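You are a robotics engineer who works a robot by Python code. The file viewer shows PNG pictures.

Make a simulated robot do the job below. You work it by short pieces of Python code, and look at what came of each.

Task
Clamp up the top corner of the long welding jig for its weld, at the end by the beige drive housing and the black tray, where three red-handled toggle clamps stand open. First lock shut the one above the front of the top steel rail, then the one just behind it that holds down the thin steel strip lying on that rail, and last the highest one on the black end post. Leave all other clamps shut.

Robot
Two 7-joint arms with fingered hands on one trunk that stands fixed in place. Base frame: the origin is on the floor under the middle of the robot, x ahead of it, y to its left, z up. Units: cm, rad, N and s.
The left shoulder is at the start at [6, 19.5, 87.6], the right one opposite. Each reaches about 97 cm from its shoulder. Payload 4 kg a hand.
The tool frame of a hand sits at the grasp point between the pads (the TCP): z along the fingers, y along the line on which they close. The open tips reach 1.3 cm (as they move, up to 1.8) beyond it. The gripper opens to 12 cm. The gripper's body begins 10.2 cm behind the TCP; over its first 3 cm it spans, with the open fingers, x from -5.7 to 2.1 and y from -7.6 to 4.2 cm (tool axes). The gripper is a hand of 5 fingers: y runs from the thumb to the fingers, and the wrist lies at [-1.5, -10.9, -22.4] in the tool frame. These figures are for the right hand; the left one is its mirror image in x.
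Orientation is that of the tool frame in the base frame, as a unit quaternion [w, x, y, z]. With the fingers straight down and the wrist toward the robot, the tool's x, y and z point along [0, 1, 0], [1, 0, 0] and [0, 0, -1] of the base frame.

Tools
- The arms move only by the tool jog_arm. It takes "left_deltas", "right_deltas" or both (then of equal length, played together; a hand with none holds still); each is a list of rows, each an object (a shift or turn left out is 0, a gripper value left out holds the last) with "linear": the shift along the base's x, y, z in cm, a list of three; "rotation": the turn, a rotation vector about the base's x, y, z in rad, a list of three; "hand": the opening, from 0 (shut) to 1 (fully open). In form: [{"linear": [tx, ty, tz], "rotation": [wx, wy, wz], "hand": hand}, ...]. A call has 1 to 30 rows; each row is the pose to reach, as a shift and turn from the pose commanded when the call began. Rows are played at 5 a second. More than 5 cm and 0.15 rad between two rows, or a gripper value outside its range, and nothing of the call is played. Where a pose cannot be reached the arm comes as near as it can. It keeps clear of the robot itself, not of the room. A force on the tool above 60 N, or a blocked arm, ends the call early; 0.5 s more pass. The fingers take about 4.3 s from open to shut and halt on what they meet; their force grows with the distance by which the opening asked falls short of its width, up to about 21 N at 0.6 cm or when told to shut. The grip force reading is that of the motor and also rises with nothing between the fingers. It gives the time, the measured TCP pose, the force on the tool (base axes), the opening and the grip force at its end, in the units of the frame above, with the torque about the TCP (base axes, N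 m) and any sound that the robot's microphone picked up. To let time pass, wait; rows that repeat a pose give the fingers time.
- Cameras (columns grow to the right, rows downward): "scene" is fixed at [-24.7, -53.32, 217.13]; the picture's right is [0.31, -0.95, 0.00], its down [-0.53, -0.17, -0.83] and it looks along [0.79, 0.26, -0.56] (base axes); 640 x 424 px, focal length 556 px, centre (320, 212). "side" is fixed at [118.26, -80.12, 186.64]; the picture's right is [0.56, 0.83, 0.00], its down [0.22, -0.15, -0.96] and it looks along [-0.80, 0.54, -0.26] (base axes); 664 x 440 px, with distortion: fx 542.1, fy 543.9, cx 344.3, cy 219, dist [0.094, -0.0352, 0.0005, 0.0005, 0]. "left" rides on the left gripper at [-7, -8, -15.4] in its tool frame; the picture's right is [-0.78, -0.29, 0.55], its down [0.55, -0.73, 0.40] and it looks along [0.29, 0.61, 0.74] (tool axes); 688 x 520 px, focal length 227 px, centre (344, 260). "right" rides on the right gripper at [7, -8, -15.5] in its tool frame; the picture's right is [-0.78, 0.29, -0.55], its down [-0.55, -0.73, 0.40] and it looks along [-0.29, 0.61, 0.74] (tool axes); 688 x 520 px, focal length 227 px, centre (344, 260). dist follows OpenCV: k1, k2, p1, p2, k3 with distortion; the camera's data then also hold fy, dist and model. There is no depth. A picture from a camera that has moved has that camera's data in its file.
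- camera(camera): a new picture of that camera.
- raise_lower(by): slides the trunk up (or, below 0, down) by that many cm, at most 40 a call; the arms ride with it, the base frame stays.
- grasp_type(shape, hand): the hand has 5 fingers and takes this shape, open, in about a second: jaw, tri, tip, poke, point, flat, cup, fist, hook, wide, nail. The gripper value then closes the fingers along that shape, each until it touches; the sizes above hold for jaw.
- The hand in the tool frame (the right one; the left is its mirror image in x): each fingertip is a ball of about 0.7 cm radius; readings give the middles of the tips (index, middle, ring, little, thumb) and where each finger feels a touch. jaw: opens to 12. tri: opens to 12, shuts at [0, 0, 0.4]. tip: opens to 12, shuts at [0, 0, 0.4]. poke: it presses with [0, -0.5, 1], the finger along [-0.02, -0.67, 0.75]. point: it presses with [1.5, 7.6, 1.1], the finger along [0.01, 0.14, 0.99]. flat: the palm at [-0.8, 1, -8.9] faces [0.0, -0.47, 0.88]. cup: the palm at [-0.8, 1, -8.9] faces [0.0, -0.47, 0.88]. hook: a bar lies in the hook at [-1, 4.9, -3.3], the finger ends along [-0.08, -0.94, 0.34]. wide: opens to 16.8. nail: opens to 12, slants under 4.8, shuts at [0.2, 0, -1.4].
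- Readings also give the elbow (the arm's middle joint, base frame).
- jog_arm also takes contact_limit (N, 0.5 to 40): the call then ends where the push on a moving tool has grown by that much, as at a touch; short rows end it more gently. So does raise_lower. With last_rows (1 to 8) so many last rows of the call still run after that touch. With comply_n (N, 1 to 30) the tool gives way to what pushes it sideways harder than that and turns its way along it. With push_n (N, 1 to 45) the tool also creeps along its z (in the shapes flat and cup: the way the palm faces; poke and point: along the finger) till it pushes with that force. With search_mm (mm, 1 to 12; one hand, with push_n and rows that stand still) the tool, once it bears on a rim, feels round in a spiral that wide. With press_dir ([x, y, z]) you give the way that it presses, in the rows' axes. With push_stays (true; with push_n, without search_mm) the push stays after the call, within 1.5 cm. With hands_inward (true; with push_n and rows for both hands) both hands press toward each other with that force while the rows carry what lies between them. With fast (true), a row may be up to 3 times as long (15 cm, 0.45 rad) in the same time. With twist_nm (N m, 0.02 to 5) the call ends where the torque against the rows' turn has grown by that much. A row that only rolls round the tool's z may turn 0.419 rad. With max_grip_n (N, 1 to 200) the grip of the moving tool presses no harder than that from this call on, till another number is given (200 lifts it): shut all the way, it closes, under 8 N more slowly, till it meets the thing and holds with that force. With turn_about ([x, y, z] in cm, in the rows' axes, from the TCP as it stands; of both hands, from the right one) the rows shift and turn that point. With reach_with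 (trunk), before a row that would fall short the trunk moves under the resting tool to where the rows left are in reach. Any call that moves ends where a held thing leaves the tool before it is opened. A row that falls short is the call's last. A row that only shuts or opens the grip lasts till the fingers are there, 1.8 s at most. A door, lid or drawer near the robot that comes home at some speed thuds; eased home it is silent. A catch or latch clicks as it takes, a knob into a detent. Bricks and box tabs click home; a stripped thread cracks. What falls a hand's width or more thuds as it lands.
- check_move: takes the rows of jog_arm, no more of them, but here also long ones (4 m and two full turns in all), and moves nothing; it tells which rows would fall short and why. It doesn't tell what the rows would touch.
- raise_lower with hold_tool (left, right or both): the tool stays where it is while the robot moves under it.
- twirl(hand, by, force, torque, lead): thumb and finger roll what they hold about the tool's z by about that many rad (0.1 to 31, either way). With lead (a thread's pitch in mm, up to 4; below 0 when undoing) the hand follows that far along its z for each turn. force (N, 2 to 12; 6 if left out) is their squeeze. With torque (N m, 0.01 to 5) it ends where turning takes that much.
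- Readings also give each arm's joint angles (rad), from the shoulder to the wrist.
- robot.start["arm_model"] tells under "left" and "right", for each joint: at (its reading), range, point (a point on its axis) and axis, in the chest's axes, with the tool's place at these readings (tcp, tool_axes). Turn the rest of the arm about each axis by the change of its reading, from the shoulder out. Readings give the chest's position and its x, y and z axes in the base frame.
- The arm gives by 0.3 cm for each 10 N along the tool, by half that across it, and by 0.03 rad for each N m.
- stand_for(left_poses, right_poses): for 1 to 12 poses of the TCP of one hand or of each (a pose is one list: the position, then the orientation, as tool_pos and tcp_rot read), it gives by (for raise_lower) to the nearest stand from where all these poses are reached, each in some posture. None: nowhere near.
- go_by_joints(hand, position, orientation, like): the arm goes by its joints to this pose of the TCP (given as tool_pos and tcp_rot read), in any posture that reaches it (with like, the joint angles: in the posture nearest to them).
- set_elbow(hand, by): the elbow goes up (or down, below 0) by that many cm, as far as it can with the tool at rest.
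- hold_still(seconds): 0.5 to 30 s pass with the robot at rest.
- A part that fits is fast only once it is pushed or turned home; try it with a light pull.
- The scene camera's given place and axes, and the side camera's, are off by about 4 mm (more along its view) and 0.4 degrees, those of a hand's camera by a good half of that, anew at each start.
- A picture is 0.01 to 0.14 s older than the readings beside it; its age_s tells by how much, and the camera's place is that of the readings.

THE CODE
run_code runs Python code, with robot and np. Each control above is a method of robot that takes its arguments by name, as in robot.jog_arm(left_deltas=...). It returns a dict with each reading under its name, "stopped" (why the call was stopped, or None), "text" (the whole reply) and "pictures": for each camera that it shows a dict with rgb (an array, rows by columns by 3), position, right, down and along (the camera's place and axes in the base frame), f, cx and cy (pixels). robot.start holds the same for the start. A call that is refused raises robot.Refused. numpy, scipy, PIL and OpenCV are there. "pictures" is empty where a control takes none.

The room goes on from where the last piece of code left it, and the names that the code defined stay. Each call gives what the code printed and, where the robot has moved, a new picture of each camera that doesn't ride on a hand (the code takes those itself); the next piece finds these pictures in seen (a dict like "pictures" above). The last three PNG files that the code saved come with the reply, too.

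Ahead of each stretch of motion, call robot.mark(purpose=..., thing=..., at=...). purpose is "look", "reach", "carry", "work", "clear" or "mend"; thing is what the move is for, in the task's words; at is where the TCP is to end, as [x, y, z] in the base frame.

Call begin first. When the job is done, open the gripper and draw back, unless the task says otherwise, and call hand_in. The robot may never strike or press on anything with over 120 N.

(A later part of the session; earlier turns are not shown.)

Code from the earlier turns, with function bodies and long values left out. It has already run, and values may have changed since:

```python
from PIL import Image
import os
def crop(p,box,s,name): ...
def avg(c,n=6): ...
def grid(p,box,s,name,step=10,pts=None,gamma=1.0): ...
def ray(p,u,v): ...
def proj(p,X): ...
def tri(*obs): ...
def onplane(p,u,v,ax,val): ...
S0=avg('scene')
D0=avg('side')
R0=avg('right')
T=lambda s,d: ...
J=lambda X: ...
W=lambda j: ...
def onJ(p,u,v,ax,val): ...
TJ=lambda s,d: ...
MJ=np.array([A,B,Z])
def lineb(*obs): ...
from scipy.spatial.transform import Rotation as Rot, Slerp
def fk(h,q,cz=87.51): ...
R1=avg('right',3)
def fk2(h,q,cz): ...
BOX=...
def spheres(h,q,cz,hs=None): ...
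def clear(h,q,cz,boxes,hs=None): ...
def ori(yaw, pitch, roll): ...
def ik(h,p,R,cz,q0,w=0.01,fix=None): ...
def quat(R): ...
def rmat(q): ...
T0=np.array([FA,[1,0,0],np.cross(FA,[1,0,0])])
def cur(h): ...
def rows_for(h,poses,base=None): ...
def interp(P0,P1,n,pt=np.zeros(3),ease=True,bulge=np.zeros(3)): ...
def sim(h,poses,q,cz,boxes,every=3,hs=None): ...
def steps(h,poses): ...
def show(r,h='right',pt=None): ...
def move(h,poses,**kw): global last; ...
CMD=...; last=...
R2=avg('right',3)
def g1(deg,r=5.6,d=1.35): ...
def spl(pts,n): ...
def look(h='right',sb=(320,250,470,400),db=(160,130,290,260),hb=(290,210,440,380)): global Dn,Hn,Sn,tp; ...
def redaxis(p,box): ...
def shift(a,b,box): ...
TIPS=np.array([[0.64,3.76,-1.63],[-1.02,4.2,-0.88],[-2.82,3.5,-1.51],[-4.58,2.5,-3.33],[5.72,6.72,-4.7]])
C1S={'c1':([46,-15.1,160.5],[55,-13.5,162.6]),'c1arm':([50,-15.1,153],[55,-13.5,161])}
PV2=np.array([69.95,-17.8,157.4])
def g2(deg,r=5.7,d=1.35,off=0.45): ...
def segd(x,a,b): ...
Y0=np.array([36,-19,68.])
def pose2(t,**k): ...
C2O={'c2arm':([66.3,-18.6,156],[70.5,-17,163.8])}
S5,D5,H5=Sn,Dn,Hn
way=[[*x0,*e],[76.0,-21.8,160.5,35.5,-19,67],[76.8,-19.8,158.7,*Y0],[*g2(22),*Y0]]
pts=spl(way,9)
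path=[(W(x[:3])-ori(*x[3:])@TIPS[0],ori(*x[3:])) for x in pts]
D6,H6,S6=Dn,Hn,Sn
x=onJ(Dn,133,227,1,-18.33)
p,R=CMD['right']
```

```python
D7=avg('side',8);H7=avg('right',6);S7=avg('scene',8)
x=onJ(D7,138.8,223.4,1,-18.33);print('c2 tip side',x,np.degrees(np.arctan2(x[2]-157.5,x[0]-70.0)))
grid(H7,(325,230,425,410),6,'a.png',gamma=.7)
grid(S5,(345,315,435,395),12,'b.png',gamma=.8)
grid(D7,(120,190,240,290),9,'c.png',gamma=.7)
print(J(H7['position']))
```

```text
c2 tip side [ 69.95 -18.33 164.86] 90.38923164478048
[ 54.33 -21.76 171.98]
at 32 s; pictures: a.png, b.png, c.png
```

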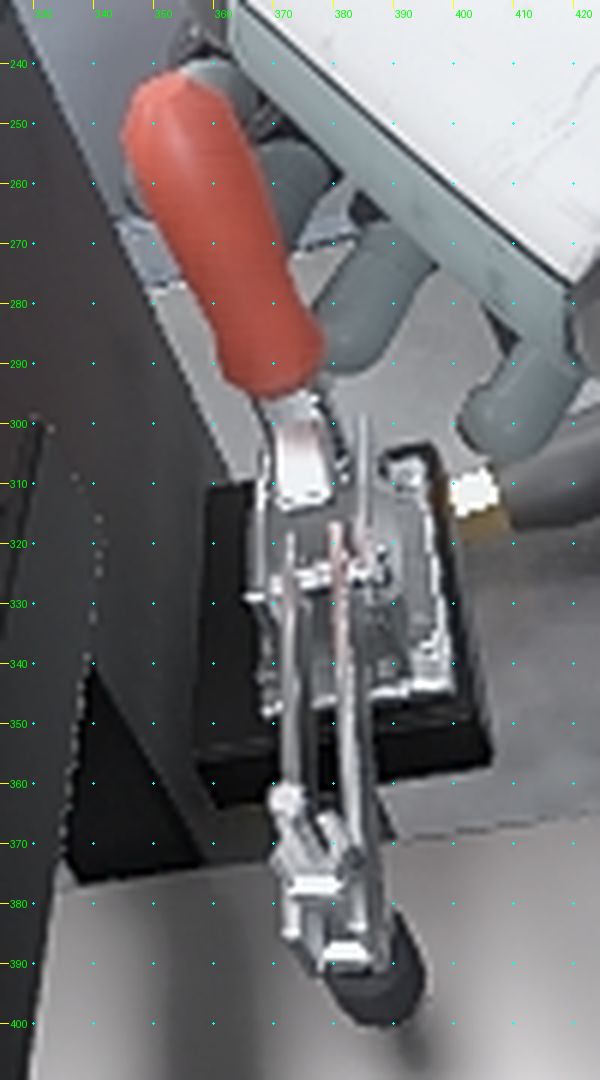

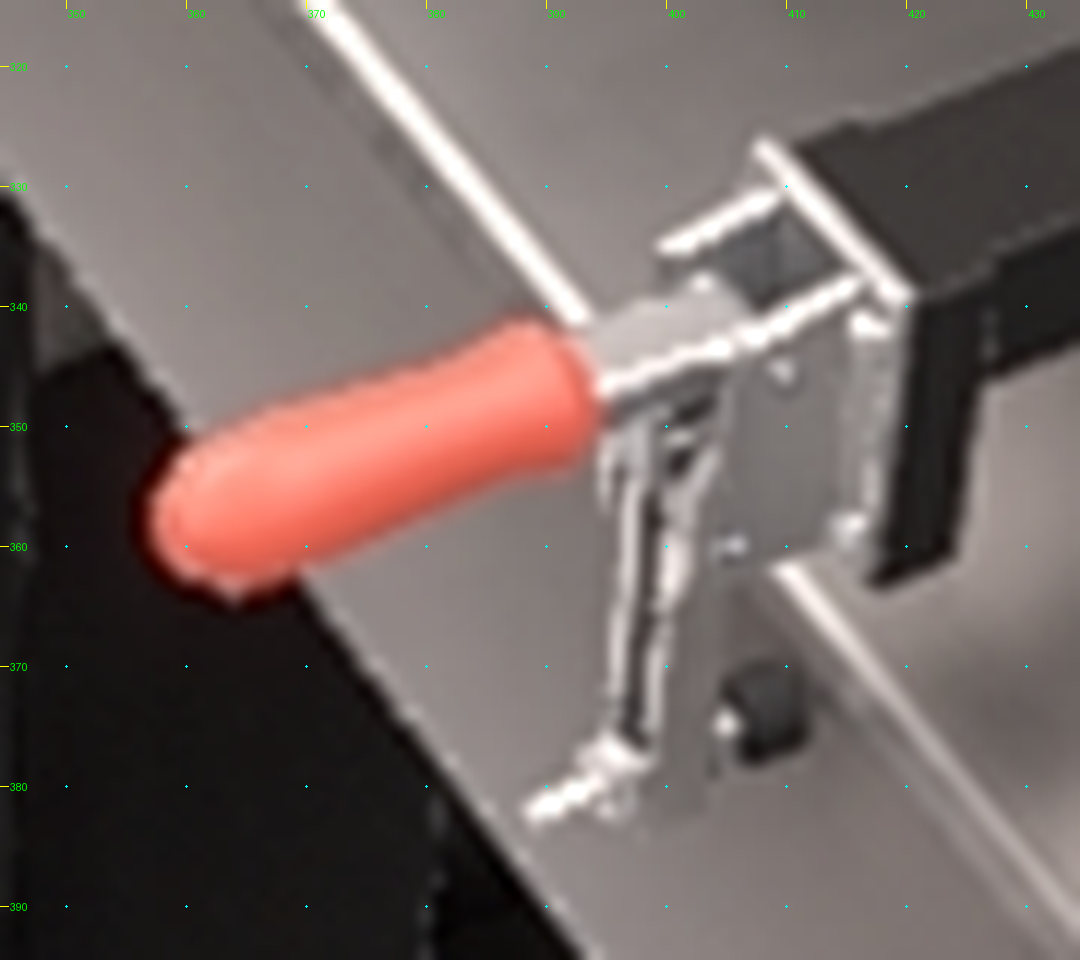

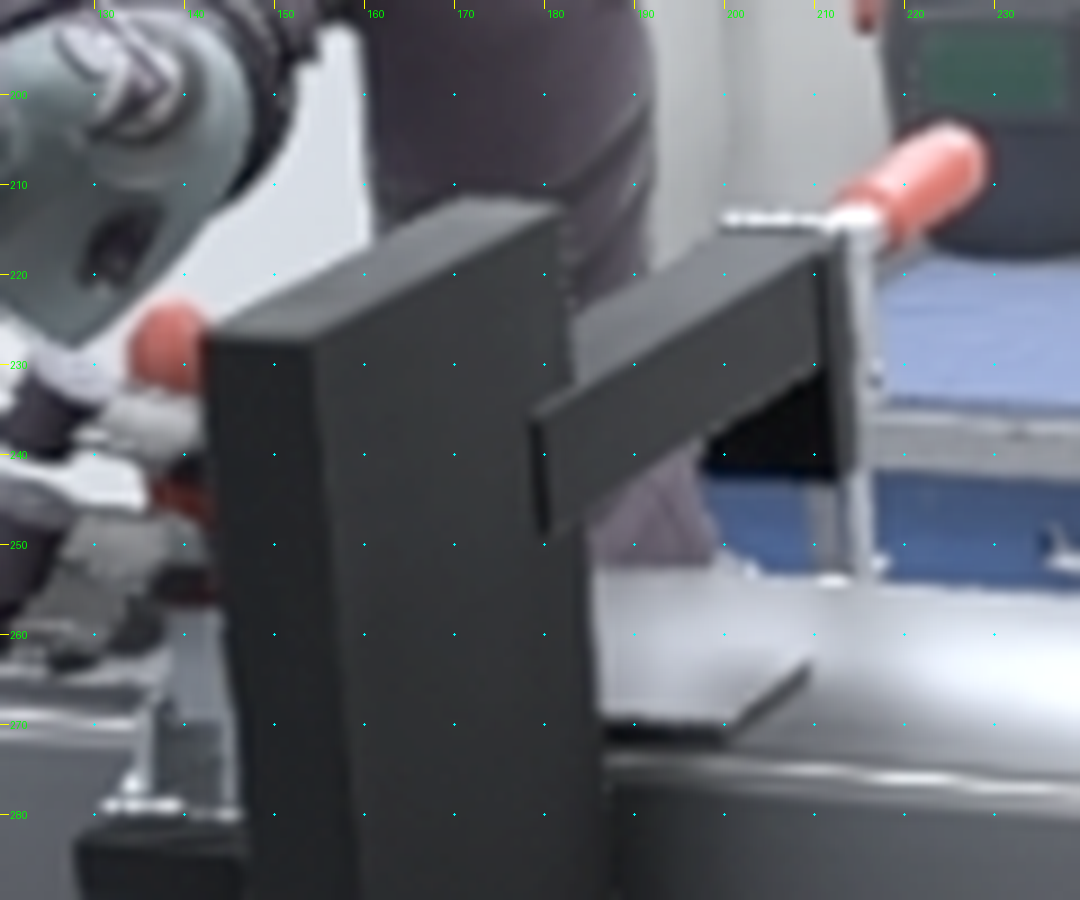

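```python
from scipy.ndimage import map_coordinates
def edgefit(p,P0,P1,w=2.5,chan=None,n=30):
    a=p['rgb'].astype(float); g=a.mean(2) if chan is None else chan(a)
    P0=np.array(P0,float);P1=np.array(P1,float);d=(P1-P0)/np.linalg.norm(P1-P0);nn=np.array([-d[1],d[0]]);ts=np.linspace(-w,w,41);off=[]
    ss=np.linspace(0,1,n)
    for s in ss:
        c=P0+(P1-P0)*s;v=map_coordinates(g,[c[1]+ts*nn[1],c[0]+ts*nn[0]],order=1);gr=np.diff(v)*np.sign(v[-1]-v[0]);gr=np.maximum(gr,0)**2;off.append((gr*(ts[1:]+ts[:-1])/2).sum()/gr.sum())
    k=np.polyfit(ss,off,1);return P0+nn*k[1],P1+nn*(k[0]+k[1]),np.std(off-np.polyval(k,ss))
def tilt(p,e,b):
    o=[]
    for u in e[:2]:
        c,d=ray(p,*u);c=MJ@c;d=MJ@d;o.append(c+d*(b-c[1])/d[1])
    return round(float(np.degrees(np.arctan((o[1][2]-o[0][2])/(o[1][0]-o[0][0])))),1),o[0].round(1),round(float(e[2]),2) if len(e)>2 else None
red=lambda a:a[...,1]
for im in (R0,R1):
    print('bar upper',tilt(im,edgefit(im,(284.5,456),(300,443.7)),-13))
    print('bar lower',tilt(im,edgefit(im,(288,466.5),(305,454.3)),-15.6))
    print('rail end',tilt(im,edgefit(im,(295,474.5),(308,464.3)),-23))
    e1=edgefit(im,(254,482.3),(266,473.8),chan=red,w=2);e2=edgefit(im,(257,487.8),(268.5,478.5),chan=red,w=2)
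    print('handle',tilt(im,e1,-14.3),tilt(im,e2,-14.3),tilt(im,((e1[0]+e2[0])/2,(e1[1]+e2[1])/2),-14.3))
print('c2 hand cam',onJ(H7,353,243.5,2,164.8),onJ(H7,369.8,288,2,160.2),onJ(H7,353,243.5,1,-17.95),onJ(H7,369.8,288,1,-17.95))
print('c1 arm',onJ(S5,399.8,352,1,-15.2),onJ(S5,398.5,377,1,-15.2),'pad',onJ(S5,408,374,1,-14.8),onJ(S5,388.5,382,1,-14.8))
print('c2 arm',onJ(H7,380,318,1,-18.35),onJ(H7,383.5,368,1,-18.35),'pad',onJ(H7,387,392,1,-17.95))
grid(H7,(0,0,688,520),2,'a.png',step=40,gamma=.7)
grid(H5,(0,0,688,520),2,'b.png',step=40,gamma=.7)
grid(R2,(0,0,688,520),2,'c.png',step=40,gamma=.7)
```

```text
bar upper (-1.6, array([ 56.7, -13. ,  58.5]), 0.08)
bar lower (4.1, array([ 56.7, -15.6,  59.5]), 0.2)
rail end (0.3, array([ 60.7, -23. ,  49.6]), 0.18)
handle (6.2, array([ 48. , -14.3,  56.9]), 0.09) (-4.5, array([ 47.8, -14.3,  61.2]), 0.13) (0.7, array([ 47.9, -14.3,  59.1]), None)
bar upper (-1.3, array([ 56.6, -13. ,  58.5]), 0.1)
bar lower (4.8, array([ 56.6, -15.6,  59.4]), 0.29)
rail end (2.6, array([ 60.7, -23. ,  49.4]), 0.54)
handle (6.8, array([ 47.9, -14.3,  56.9]), 0.1) (-5.1, array([ 47.7, -14.3,  61.2]), 0.13) (0.7, array([ 47.8, -14.3,  59.1]), None)
c2 hand cam [ 69.88 -18.08 164.8 ] [ 70.01 -17.93 160.2 ] [ 70.45 -17.95 164.54] [ 69.91 -17.95 160.27]
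c1 arm [ 52.44 -15.2  160.54] [ 52.72 -15.2  155.38] pad [ 54.67 -14.8  154.5 ] [ 51.41 -14.8  154.64]
c2 arm [ 67.56 -18.35 158.92] [ 63.36 -18.35 158.74] pad [ 63.02 -17.95 156.61]
at 32 s; pictures: a.png, b.png, c.png
```

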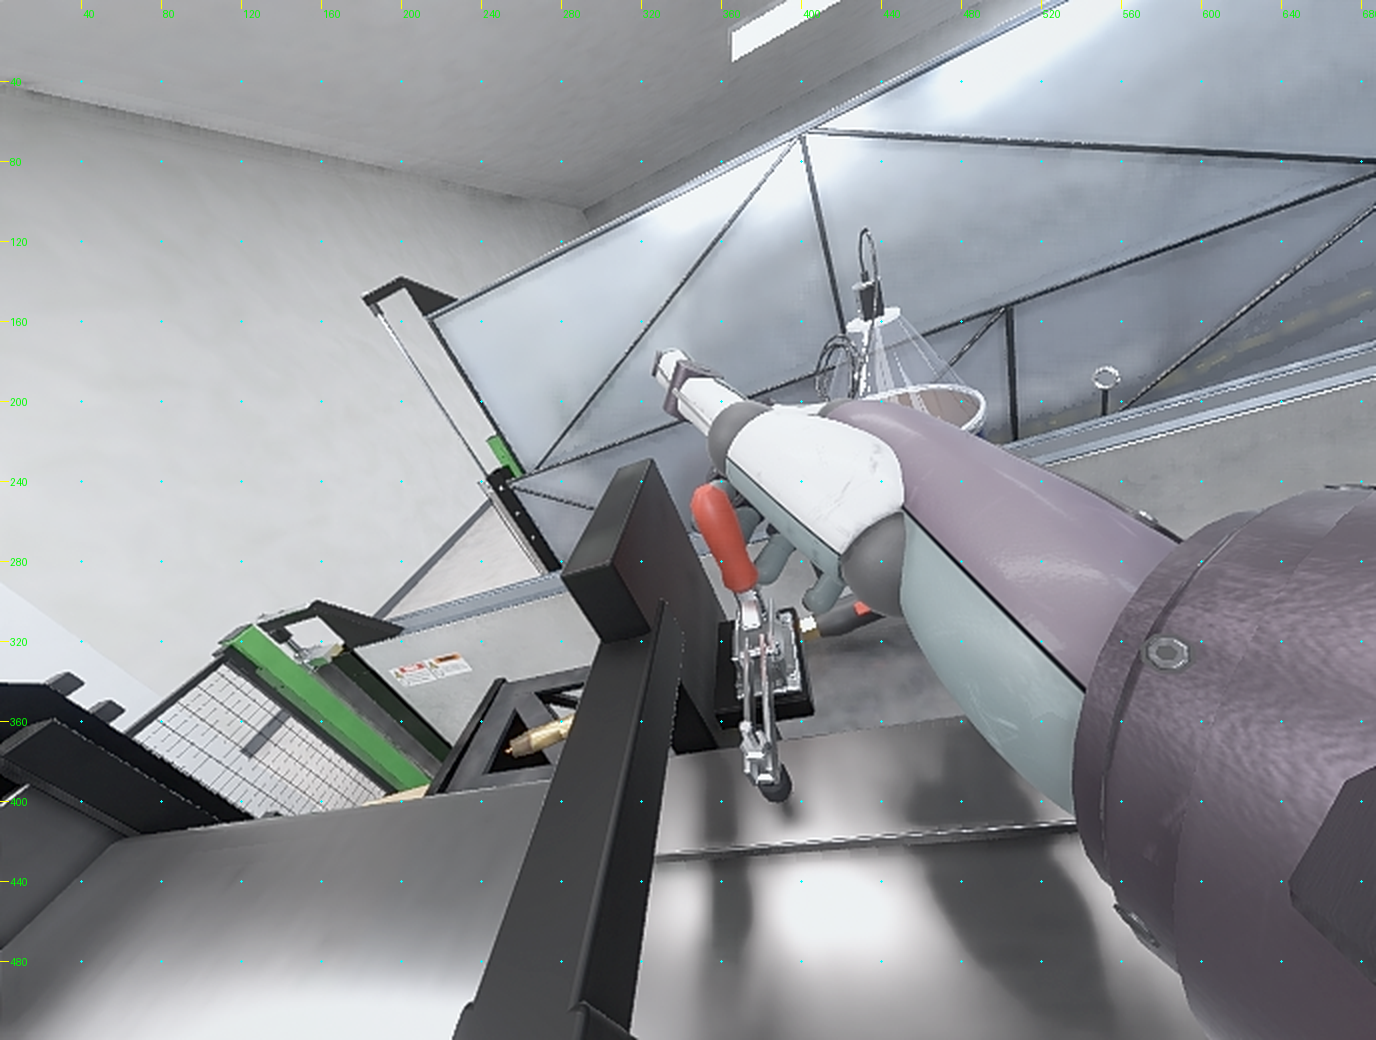

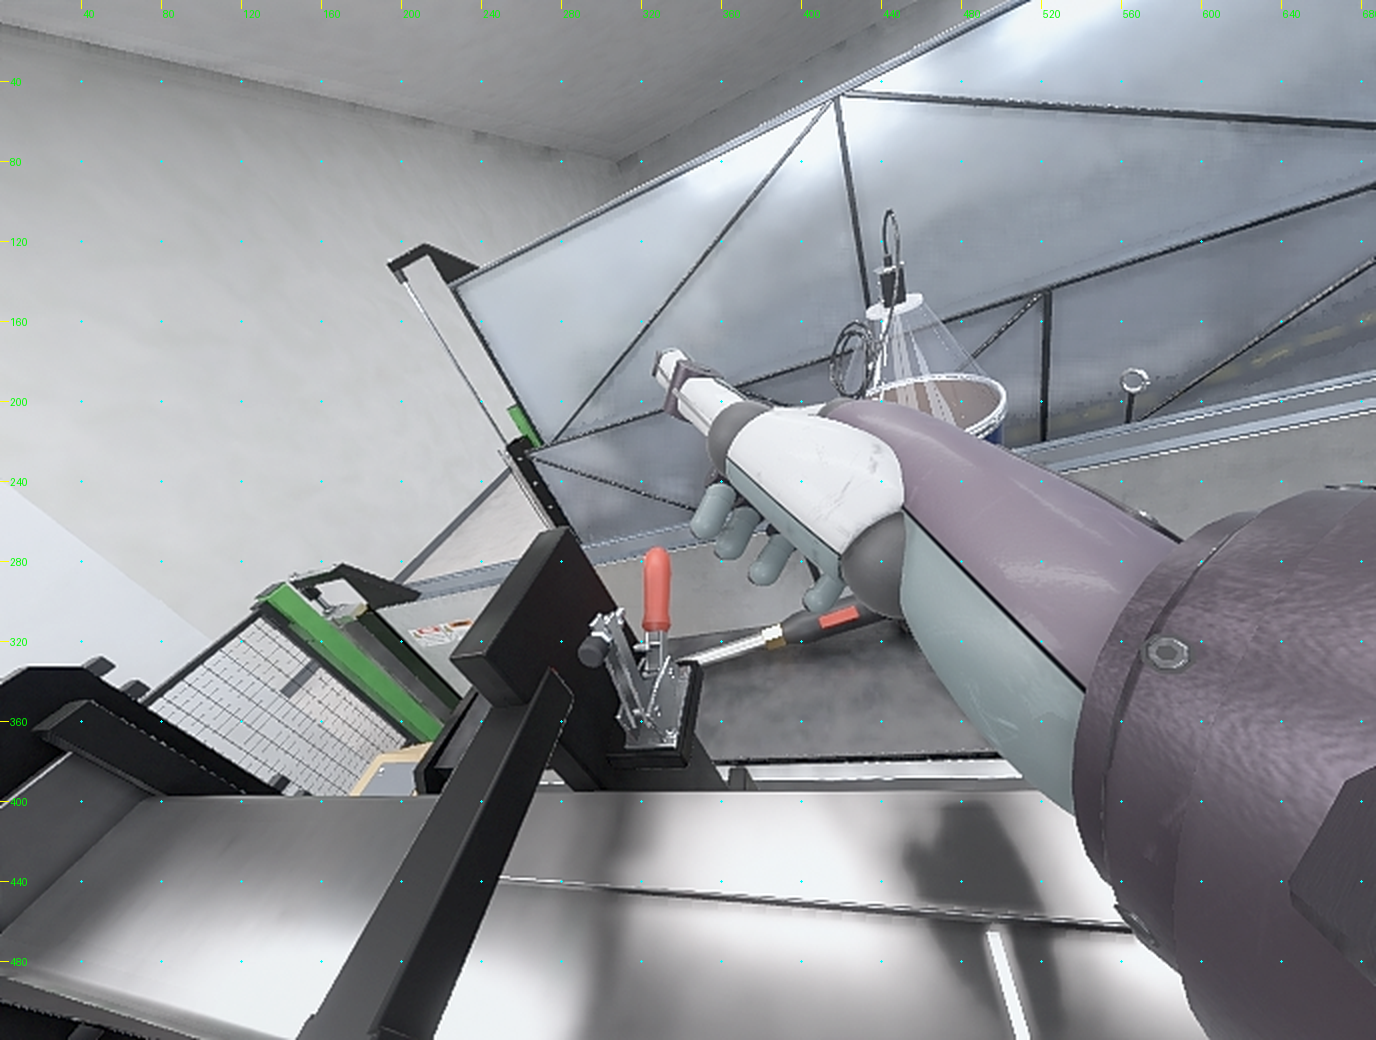

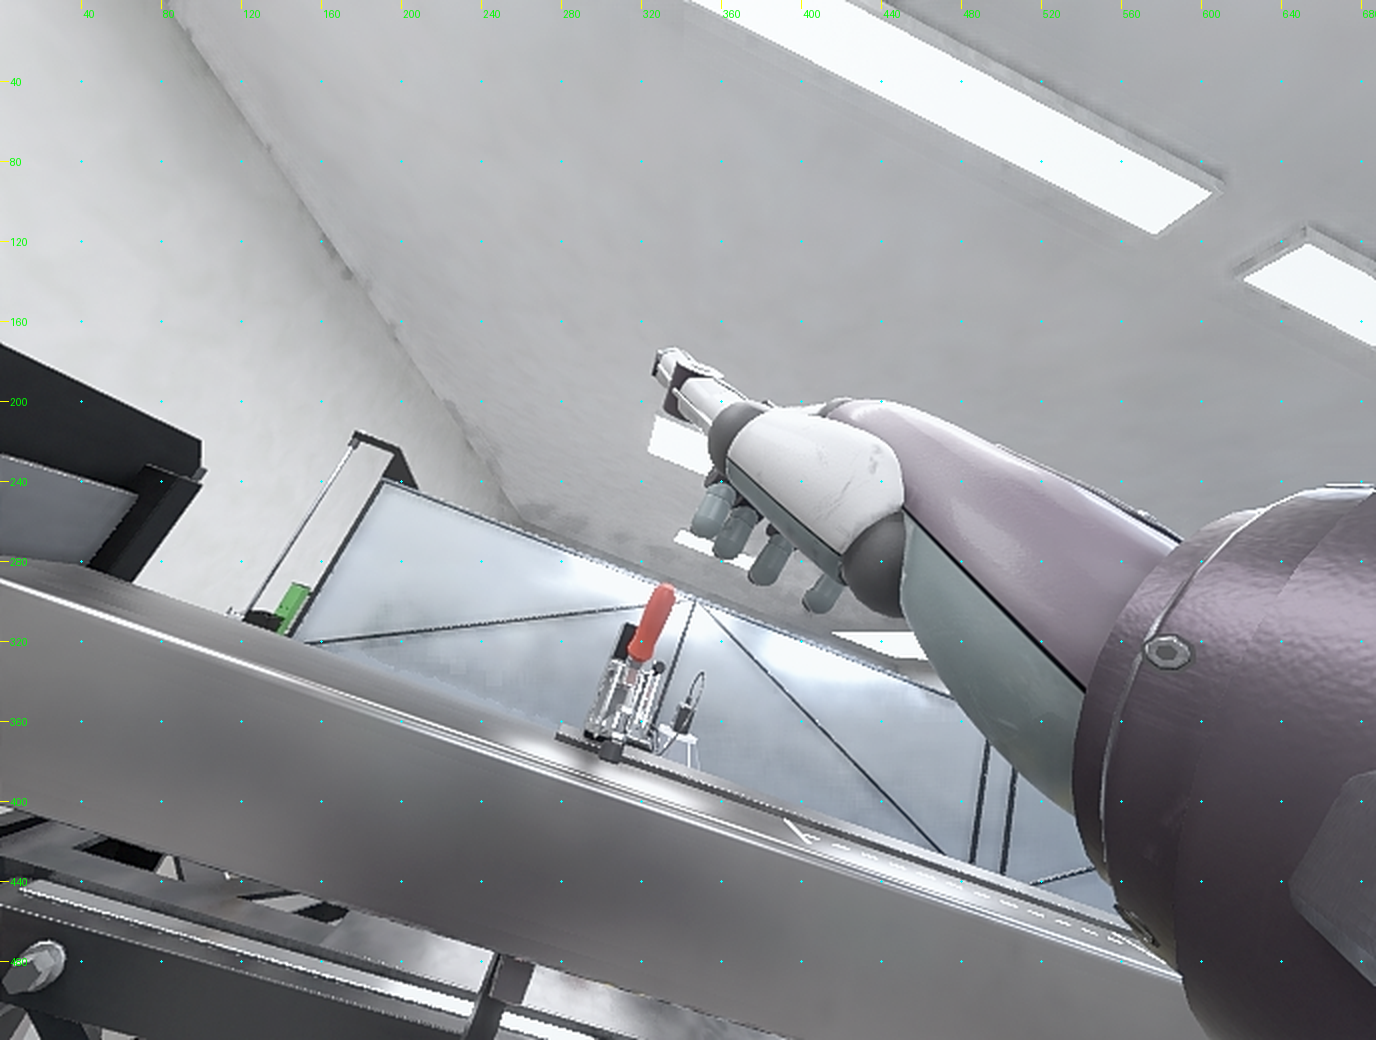

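```python
def circ(pv,r,angs,sg=-1): return [W(np.array(pv)+r*np.array([sg*np.cos(np.radians(t)),0,np.sin(np.radians(t))])) for t in angs]
ap=[67.65,-17.95,157.85]
pts=circ(ap,4.9,[-20,-15,-10,-5,0,5,10,15,20,25,30])+circ([70.05,-17.95,157.45],7.3,[75,80,85,90,95],1)
grid(H6,(325,230,435,450),5,'a1.png',gamma=.7,pts=pts)
grid(H7,(325,230,435,450),5,'a2.png',gamma=.7,pts=pts)
def cat(ns,o):
    ims=[Image.open(n) for n in ns];im=Image.new('RGB',(sum(i.width for i in ims),max(i.height for i in ims)));x=0
    for i in ims: im.paste(i,(x,0));x+=i.width
    im.save(o)
    for n in ns: os.remove(n)
cat(['a1.png','a2.png'],'a.png')
pv=np.array([53.76,-14.8,161.37])
pts=[W(pv+r*np.array([-np.sin(np.radians(t)),0,np.cos(np.radians(t))])) for t in (28,85,90) for r in (2.6,5,7.35)]
grid(S0,(345,305,435,395),7,'b1.png',gamma=.8,pts=pts)
grid(S5,(345,305,435,395),7,'b2.png',gamma=.8,pts=pts)
cat(['b1.png','b2.png'],'b.png')
grid(D0,(190,170,240,260),10,'c1.png',gamma=.8,pts=pts)
grid(D7,(190,170,240,260),10,'c2.png',gamma=.8,pts=pts)
cat(['c1.png','c2.png'],'c.png')
print(last.keys())
```

```text
dict_keys(['stopped', 'text', 'clock', 'left_tool_pos', 'left_tcp_rot', 'left_ft_force', 'left_torque', 'left_opening', 'left_finger_force', 'left_shape', 'left_fingertips', 'left_joint angles', 'left_elbow', 'right_tool_pos', 'right_tcp_rot', 'right_ft_force', 'right_torque', 'right_opening', 'right_finger_force', 'right_shape', 'right_fingertips', 'right_touch', 'right_joint angles', 'right_elbow', "right joints allow a turn about the tool's z of", 'trunk travel left (down, up)', 'chest position', 'chest axes', 'heard', 'pictures'])
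at 32 s; pictures: a.png, b.png, c.png
```

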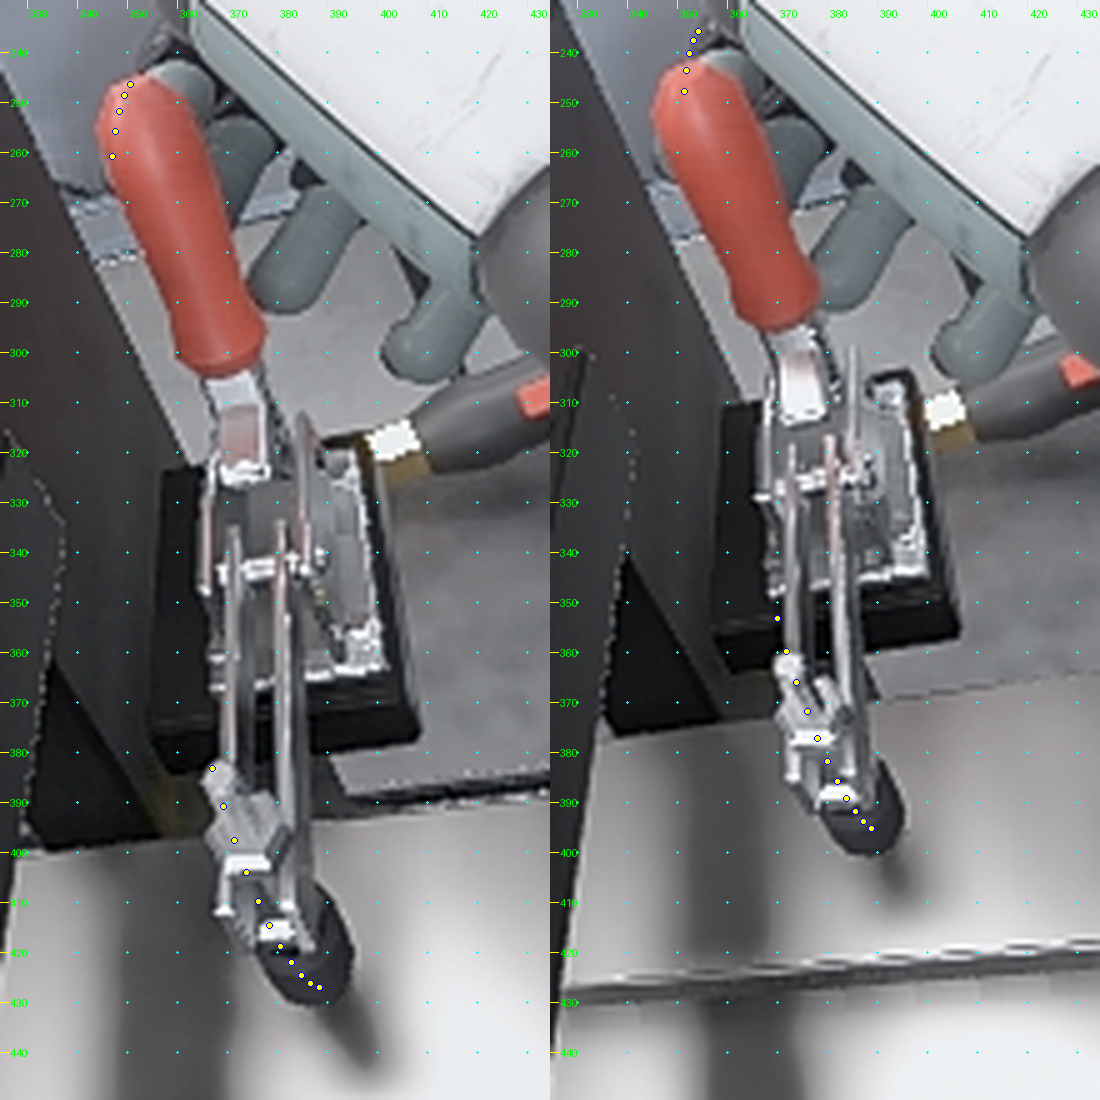

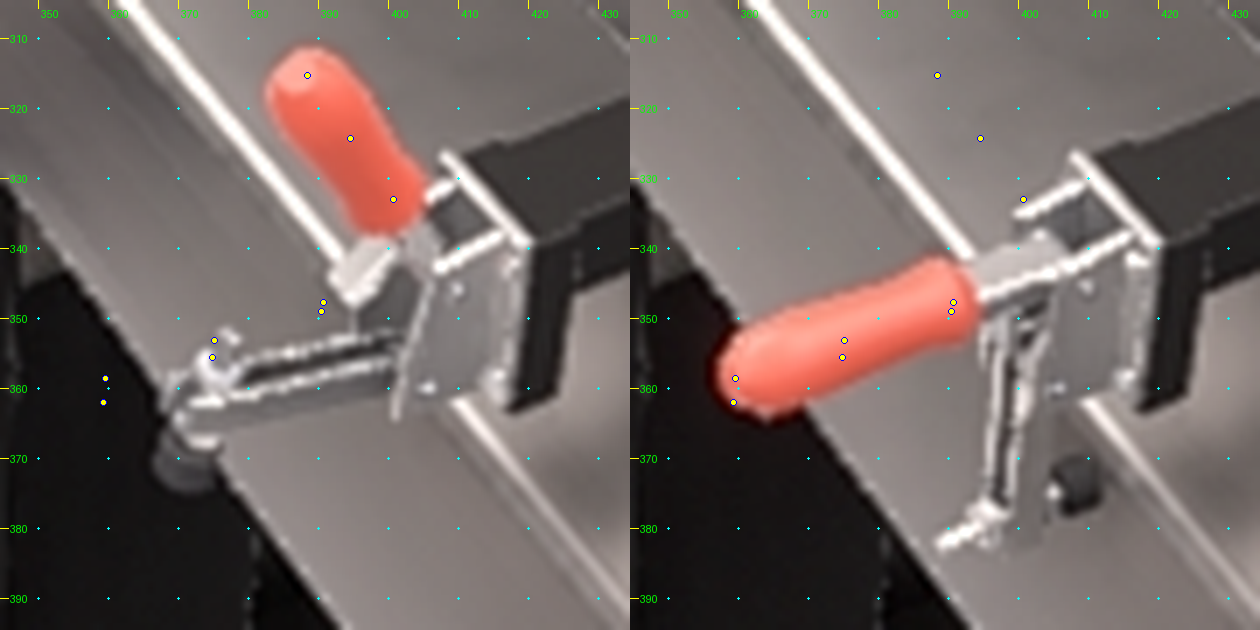

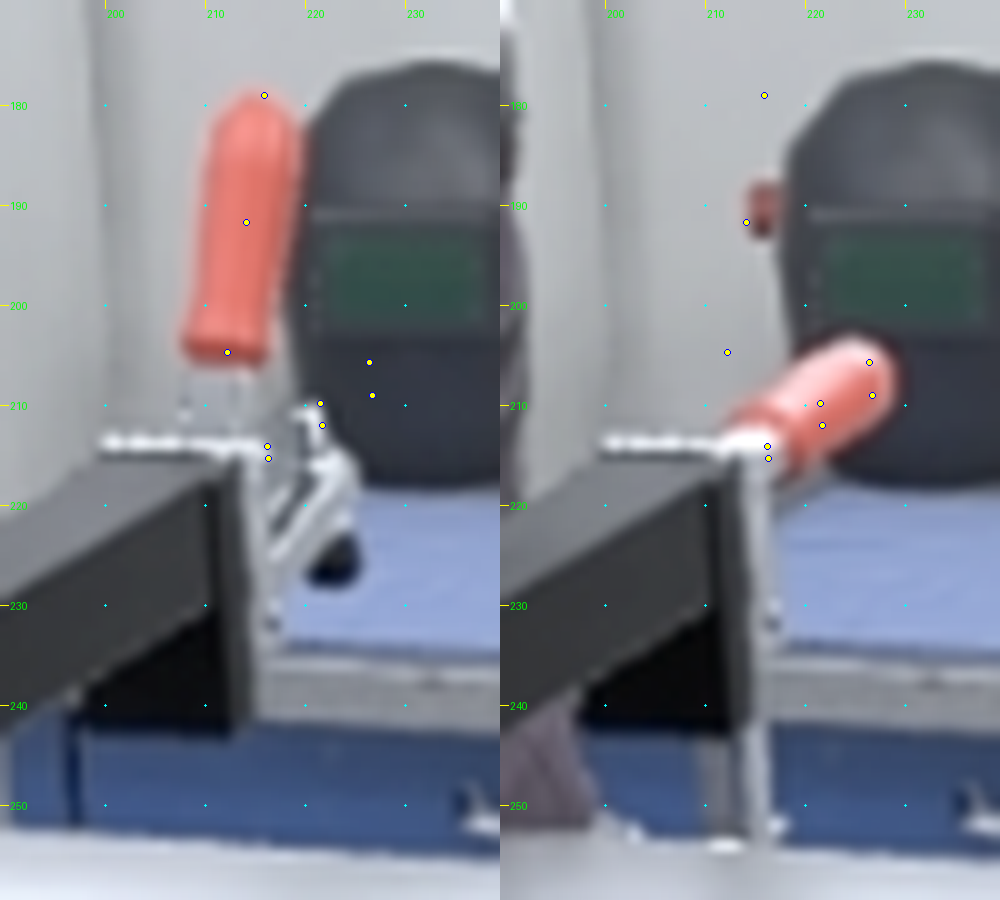

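```python
p,R=CMD['right'];x0=J(p+R@TIPS[0]);e=Rot.from_matrix(MJ@R@T0.T).as_euler('ZYX',degrees=True)*[1,-1,1];print(x0,e)
way=[[*x0,*e],[72.1,-19.0,164.3,*e],[69.5,-22,168,27,-11,57],[57,-20,170,21,2,34],[48.6,-14.6,167.3,13,15,12],[47.4,-13.55,163.4,12,17,9]]
pts=spl(way,20);path=[(W(x[:3])-ori(*x[3:])@TIPS[0],ori(*x[3:])) for x in pts]
C2S={'c2h':([69.2,-18.6,156],[70.7,-17.2,164.9]),'c2arm':([62,-18.6,156],[69,-17.2,160.3])}
print(steps('right',path))
sim('right',path,np.array(last['right_joint angles']),115.1,{**BOX,**C1S,**C2S},1)
print(robot.check_move(right_deltas=rows_for('right',path))['text'])
```

```text
[ 70.29 -17.3  163.13] [ 27.93 -13.62  62.62]
(np.float64(2.2364734738918584), 0.11153375325971268)
0 [-0.73 -0.57 -0.44  1.22 -0.86  1.05  1.08] 0.0 [ 25.44 -33.16 140.58] {'hand': (-0.3, 'c2h'), 'wrist': (5.7, 'rail'), 'wrist6': (6.9, 'c1'), 'fore': (6.9, 'c1')}
1 [-0.77 -0.55 -0.47  1.15 -0.85  1.07  1.05] 0.0 [ 26.28 -32.58 140.85] {'hand': (0.4, 'c2h'), 'wrist': (6.1, 'rail'), 'wrist6': (7.8, 'c1'), 'fore': (7.7, 'c1')}
2 [-0.8  -0.53 -0.49  1.08 -0.85  1.1   1.01] 0.0 [ 26.96 -32.   141.12] {'hand': (0.9, 'c2h'), 'wrist': (6.8, 'rail')}
3 [-0.83 -0.52 -0.49  1.02 -0.85  1.14  0.97] 0.0 [ 27.39 -31.49 141.4 ] {'hand': (1.4, 'c2h'), 'wrist': (7.7, 'rail')}
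4 [-0.83 -0.51 -0.47  0.97 -0.86  1.17  0.93] 0.0 [ 27.44 -31.2  141.62] {'hand': (2.4, 'c2h')}
5 [-0.81 -0.51 -0.42  0.96 -0.88  1.18  0.9 ] 0.0 [ 26.98 -31.37 141.64] {'hand': (3.2, 'c2h')}
6 [-0.76 -0.54 -0.35  1.   -0.9   1.17  0.88] 0.0 [ 25.93 -32.18 141.31] {'hand': (4.0, 'c2h')}
7 [-0.7  -0.59 -0.27  1.09 -0.93  1.14  0.87] 0.0 [ 24.44 -33.44 140.61] {'hand': (4.8, 'c2h')}
8 [-0.64 -0.65 -0.2   1.21 -0.97  1.1   0.88] 0.0 [ 22.68 -34.82 139.65] {'hand': (6.1, 'c2h')}
9 [-0.59 -0.71 -0.14  1.33 -1.02  1.05  0.89] 0.0 [ 20.78 -36.12 138.56] {'hand': (7.3, 'post')}
10 [-0.54 -0.77 -0.08  1.46 -1.07  1.    0.9 ] 0.0 [ 18.82 -37.23 137.42] {'hand': (7.9, 'bar')}
11 [-0.49 -0.83 -0.03  1.59 -1.14  0.94  0.92] 0.0 [ 16.83 -38.07 136.33] {'hand': (7.3, 'bar')}
12 [-0.44 -0.88  0.01  1.71 -1.21  0.88  0.95] 0.0 [ 14.86 -38.63 135.36] {'hand': (6.7, 'bar')}
13 [-0.39 -0.93  0.04  1.82 -1.3   0.82  0.99] 0.0 [ 12.95 -38.94 134.53] {'hand': (6.0, 'bar')}
14 [-0.34 -0.97  0.06  1.92 -1.4   0.78  1.04] 0.0 [ 11.21 -39.06 133.81] {'hand': (5.4, 'c1')}
15 [-0.31 -1.    0.08  2.01 -1.49  0.75  1.09] 0.0 [  9.77 -39.12 133.13] {'hand': (4.5, 'c1')}
16 [-0.29 -1.03  0.09  2.08 -1.57  0.73  1.14] 0.0 [  8.69 -39.23 132.42] {'hand': (3.6, 'c1')}
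17 [-0.28 -1.06  0.08  2.14 -1.63  0.71  1.18] 0.0 [  7.96 -39.44 131.64] {'hand': (2.4, 'c1')}
18 [-0.28 -1.09  0.08  2.2  -1.68  0.71  1.22] 0.0 [  7.47 -39.73 130.78] {'hand': (1.2, 'c1')}
19 [-0.28 -1.12  0.06  2.25 -1.72  0.7   1.25] 0.0 [  7.11 -40.06 129.87] {'hand': (-0.1, 'c1')}
every row is in reach
right fingertips at the last pose, as now bent (base frame): [[24.3, -43.1, 163.5], [24.0, -45.0, 163.0], [22.5, -46.1, 162.4], [19.9, -46.6, 161.7], [24.7, -38.4, 167.6]]
at 32 s; pictures: scene, side
```

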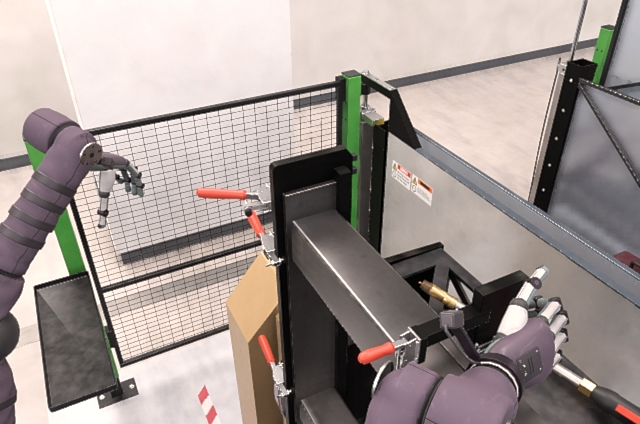

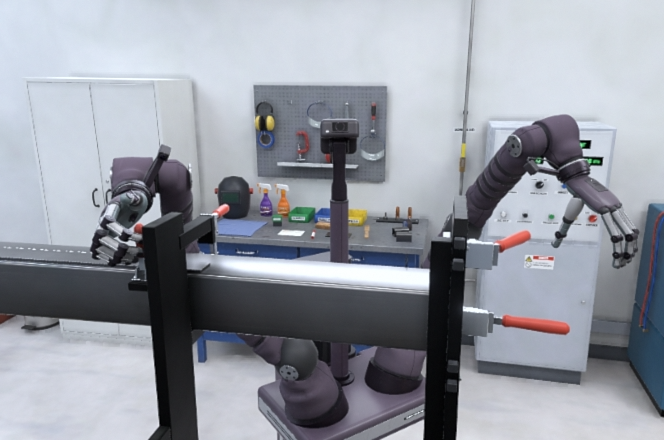

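```python
way[-1]=[47.4,-13.55,163.8,12,17,9]
pts=spl(way,20);path=[(W(x[:3])-ori(*x[3:])@TIPS[0],ori(*x[3:])) for x in pts]
robot.mark(purpose='mend',thing='toggle clamp above the front of the top rail: its handle stands short of home',at=[float(x) for x in path[-1][0]-[0,0,1.3]])
move('right',path)
look(sb=(330,260,550,400),db=(120,160,260,290))
S8,D8,H8=Sn,Dn,Hn
```

```text
stopped None F(jig) [ 0.85 -0.43  0.1 ] chest 115.16
tips(jig) [[47.34, -13.81, 163.44], [48.7, -15.13, 163.21], [48.31, -17.03, 162.67], [46.76, -19.24, 162.06], [44.52, -9.99, 167.99]]
clock: 37.7
right_tool_pos: [24.26, -43.27, 159.29]
right_tcp_rot: [0.462, 0.73, 0.373, 0.339]
right_ft_force: [0.3, -0.9, 0.1]
right_torque: [0.01, 0.01, -0.01]
right_opening: 3.97
right_finger_force: 0.2
right_shape: hook
right_fingertips: [[0.67, 3.73, -1.72], [-0.97, 4.09, -0.81], [-2.77, 3.53, -1.52], [-4.58, 2.5, -3.33], [5.72, 6.72, -4.7]]
right_joint angles: [-0.197, -1.126, 0.073, 2.232, -1.658, 0.628, 1.236]
right_elbow: [-23.51, -31.22, 130.69]
right joints allow a turn about the tool's z of: [3.316, -3.665]
cmd-meas [0.06 0.13 0.29]
at 38 s; pictures: scene, side, a.png, b.png, c.png
```

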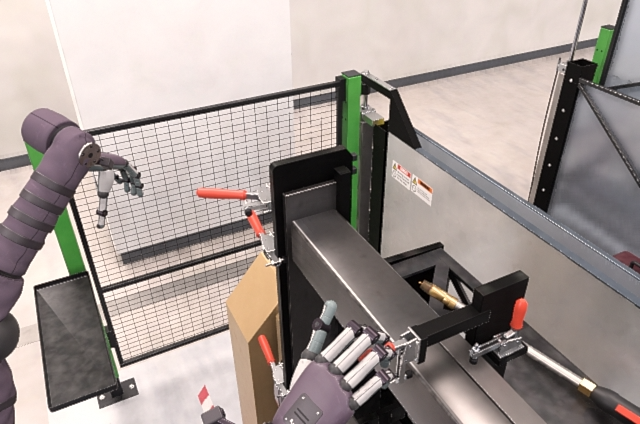

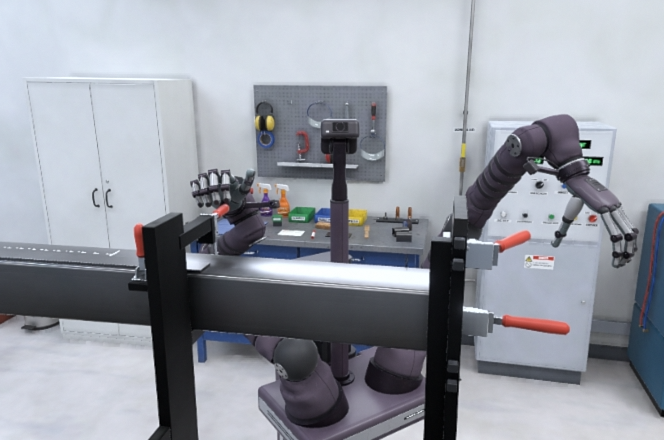

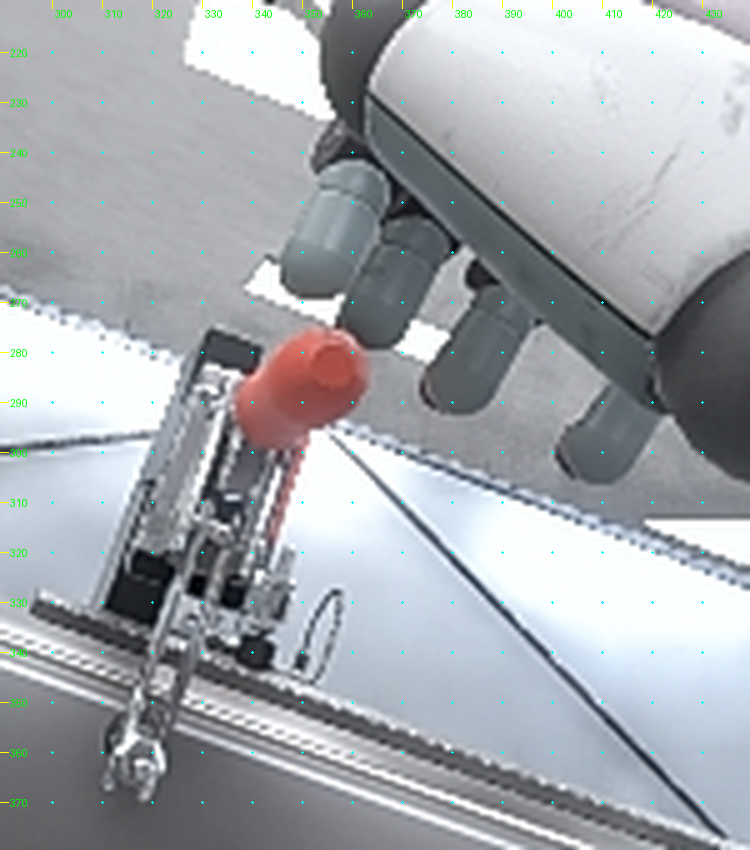

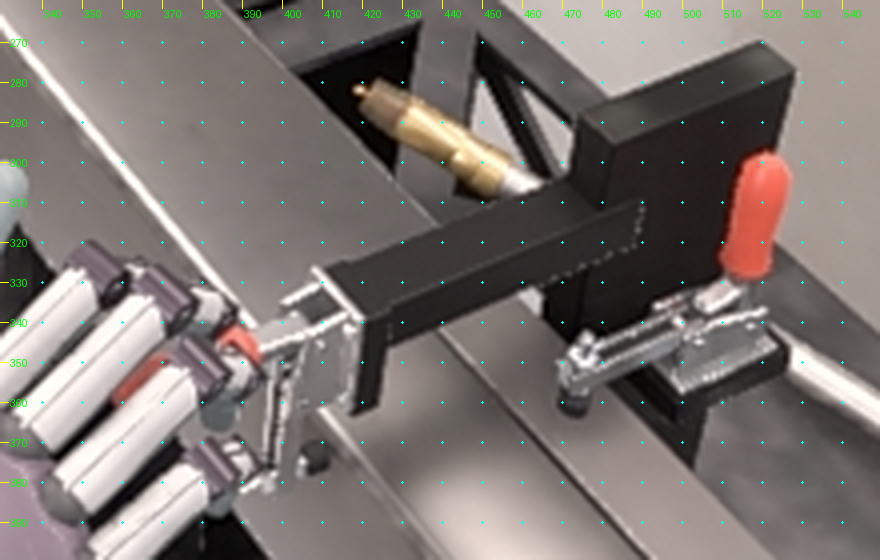

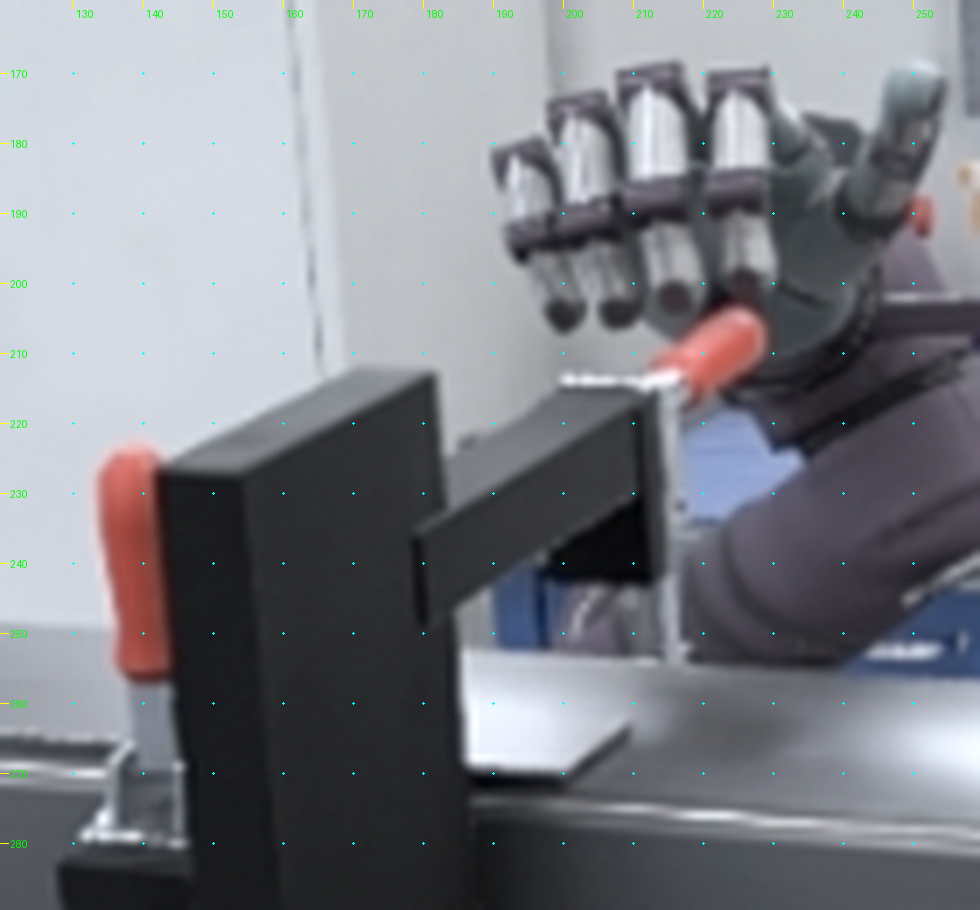

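```python
S8=avg('scene',8);D8=avg('side',8)
print(shift(D7,D8,(132,221,142,231)))
pv2=np.array([70.18,-18.3,157.49])
pts=[W(pv2+r*np.array([np.cos(np.radians(t)),0,np.sin(np.radians(t))])) for t in (28,85,90) for r in (0,2.6,5,7.35)]
grid(S0,(460,285,560,375),7,'b1.png',gamma=.8,pts=pts)
grid(S8,(460,285,560,375),7,'b2.png',gamma=.8,pts=pts)
cat(['b1.png','b2.png'],'b.png')
def cen(p,box):
    e=redaxis(p,box);return (e[0]+e[1])/2
for nm,im,box,pv_,b in [('c1 open',S0,(378,306,409,342),pv,-14.8),('c1 now',S5,(352,337,398,368),pv,-14.8),('c2 open',S0,(520,298,558,334),pv2,-18.3),('c2 now',S8,(506,294,531,331),pv2,-18.3)]:
    a=im['rgb'].astype(float)[box[1]:box[3],box[0]:box[2]];m=np.clip((a[...,0]-a[...,1]-25)/50,0,1)
    yy,xx=np.mgrid[box[1]:box[3],box[0]:box[2]];c=np.array([(m*xx).sum(),(m*yy).sum()])/m.sum()
    X=np.stack([xx-c[0],yy-c[1]],-1).reshape(-1,2);C=(X*m.reshape(-1,1)).T@X/m.sum();w,v=np.linalg.eigh(C);d=v[:,1]*15
    x=onJ(im,*c,1,b)-pv_;dd=onJ(im,*(c+d),1,b)-onJ(im,*(c-d),1,b);dd*=np.sign(dd@x)
    print(nm,np.linalg.norm(x).round(2),np.degrees(np.arctan2(x[2],x[0])).round(1),np.degrees(np.arctan2(dd[2],dd[0])).round(1))
```

```text
(0.555, array([-0.36, -0.91]))
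c1 open 4.98 119.1 118.7
c1 now 4.93 174.4 177.6
c2 open 4.66 31.7 28.2
c2 now 4.99 94.0 92.6
at 38 s; pictures: b.png
```

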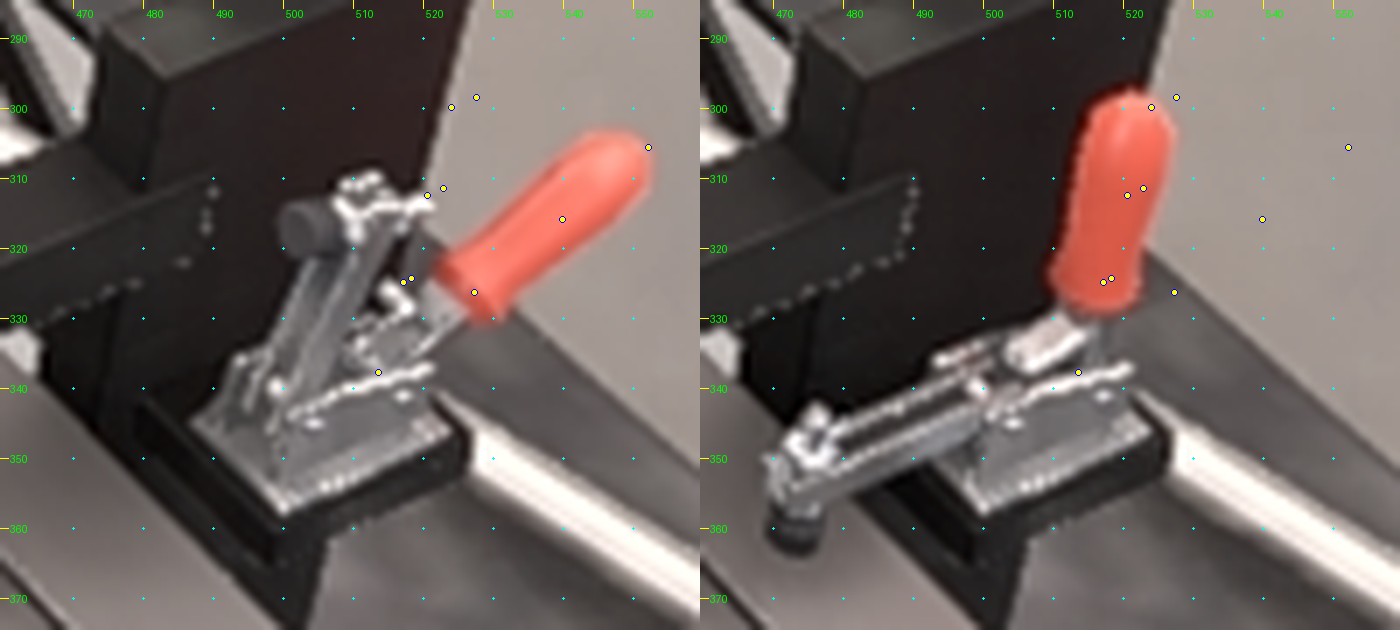

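```python
p,R=CMD['right']
move('right',[(p+W([0.04*k,0.05,-0.3]),R) for k in range(1,9)],push_n=45,press_dir=[0,0,-1])
look(sb=(345,315,435,395),db=(180,170,260,260),hb=(305,240,405,370))
print(shift(S8,Sn,(392,339,404,349)))
```

```text
stopped None F(jig) [ 3.08  5.   45.3 ] chest 115.06
tips(jig) [[46.95, -13.47, 162.0], [48.69, -15.18, 162.64], [47.78, -16.78, 160.87], [46.26, -19.0, 160.24], [43.81, -9.67, 165.97]]
clock: 39.9
right_tool_pos: [24.11, -42.84, 157.43]
right_tcp_rot: [0.477, 0.719, 0.375, 0.338]
right_ft_force: [5.7, 1.4, 45.3]
right_torque: [-0.54, 0.07, -0.22]
right_opening: 3.98
right_finger_force: 0.1
right_shape: hook
right_fingertips: [[0.76, 4.19, -1.68], [-1.24, 5.44, -0.8], [-2.77, 3.53, -1.52], [-4.58, 2.5, -3.33], [5.72, 6.72, -4.7]]
right_touch: [[0.5, 4.1, -1.47], [-0.85, 5.09, -0.23], -, -, -]
right_joint angles: [-0.209, -1.185, 0.035, 2.323, -1.777, 0.599, 1.309]
right_elbow: [-24.3, -31.12, 128.67]
right joints allow a turn about the tool's z of: [3.491, -3.84]
cmd-meas [ 0.79 -0.02  1.85]
(0.95, array([0.15, 0.31]))
at 40 s; pictures: scene, side, a.png, b.png, c.png
```

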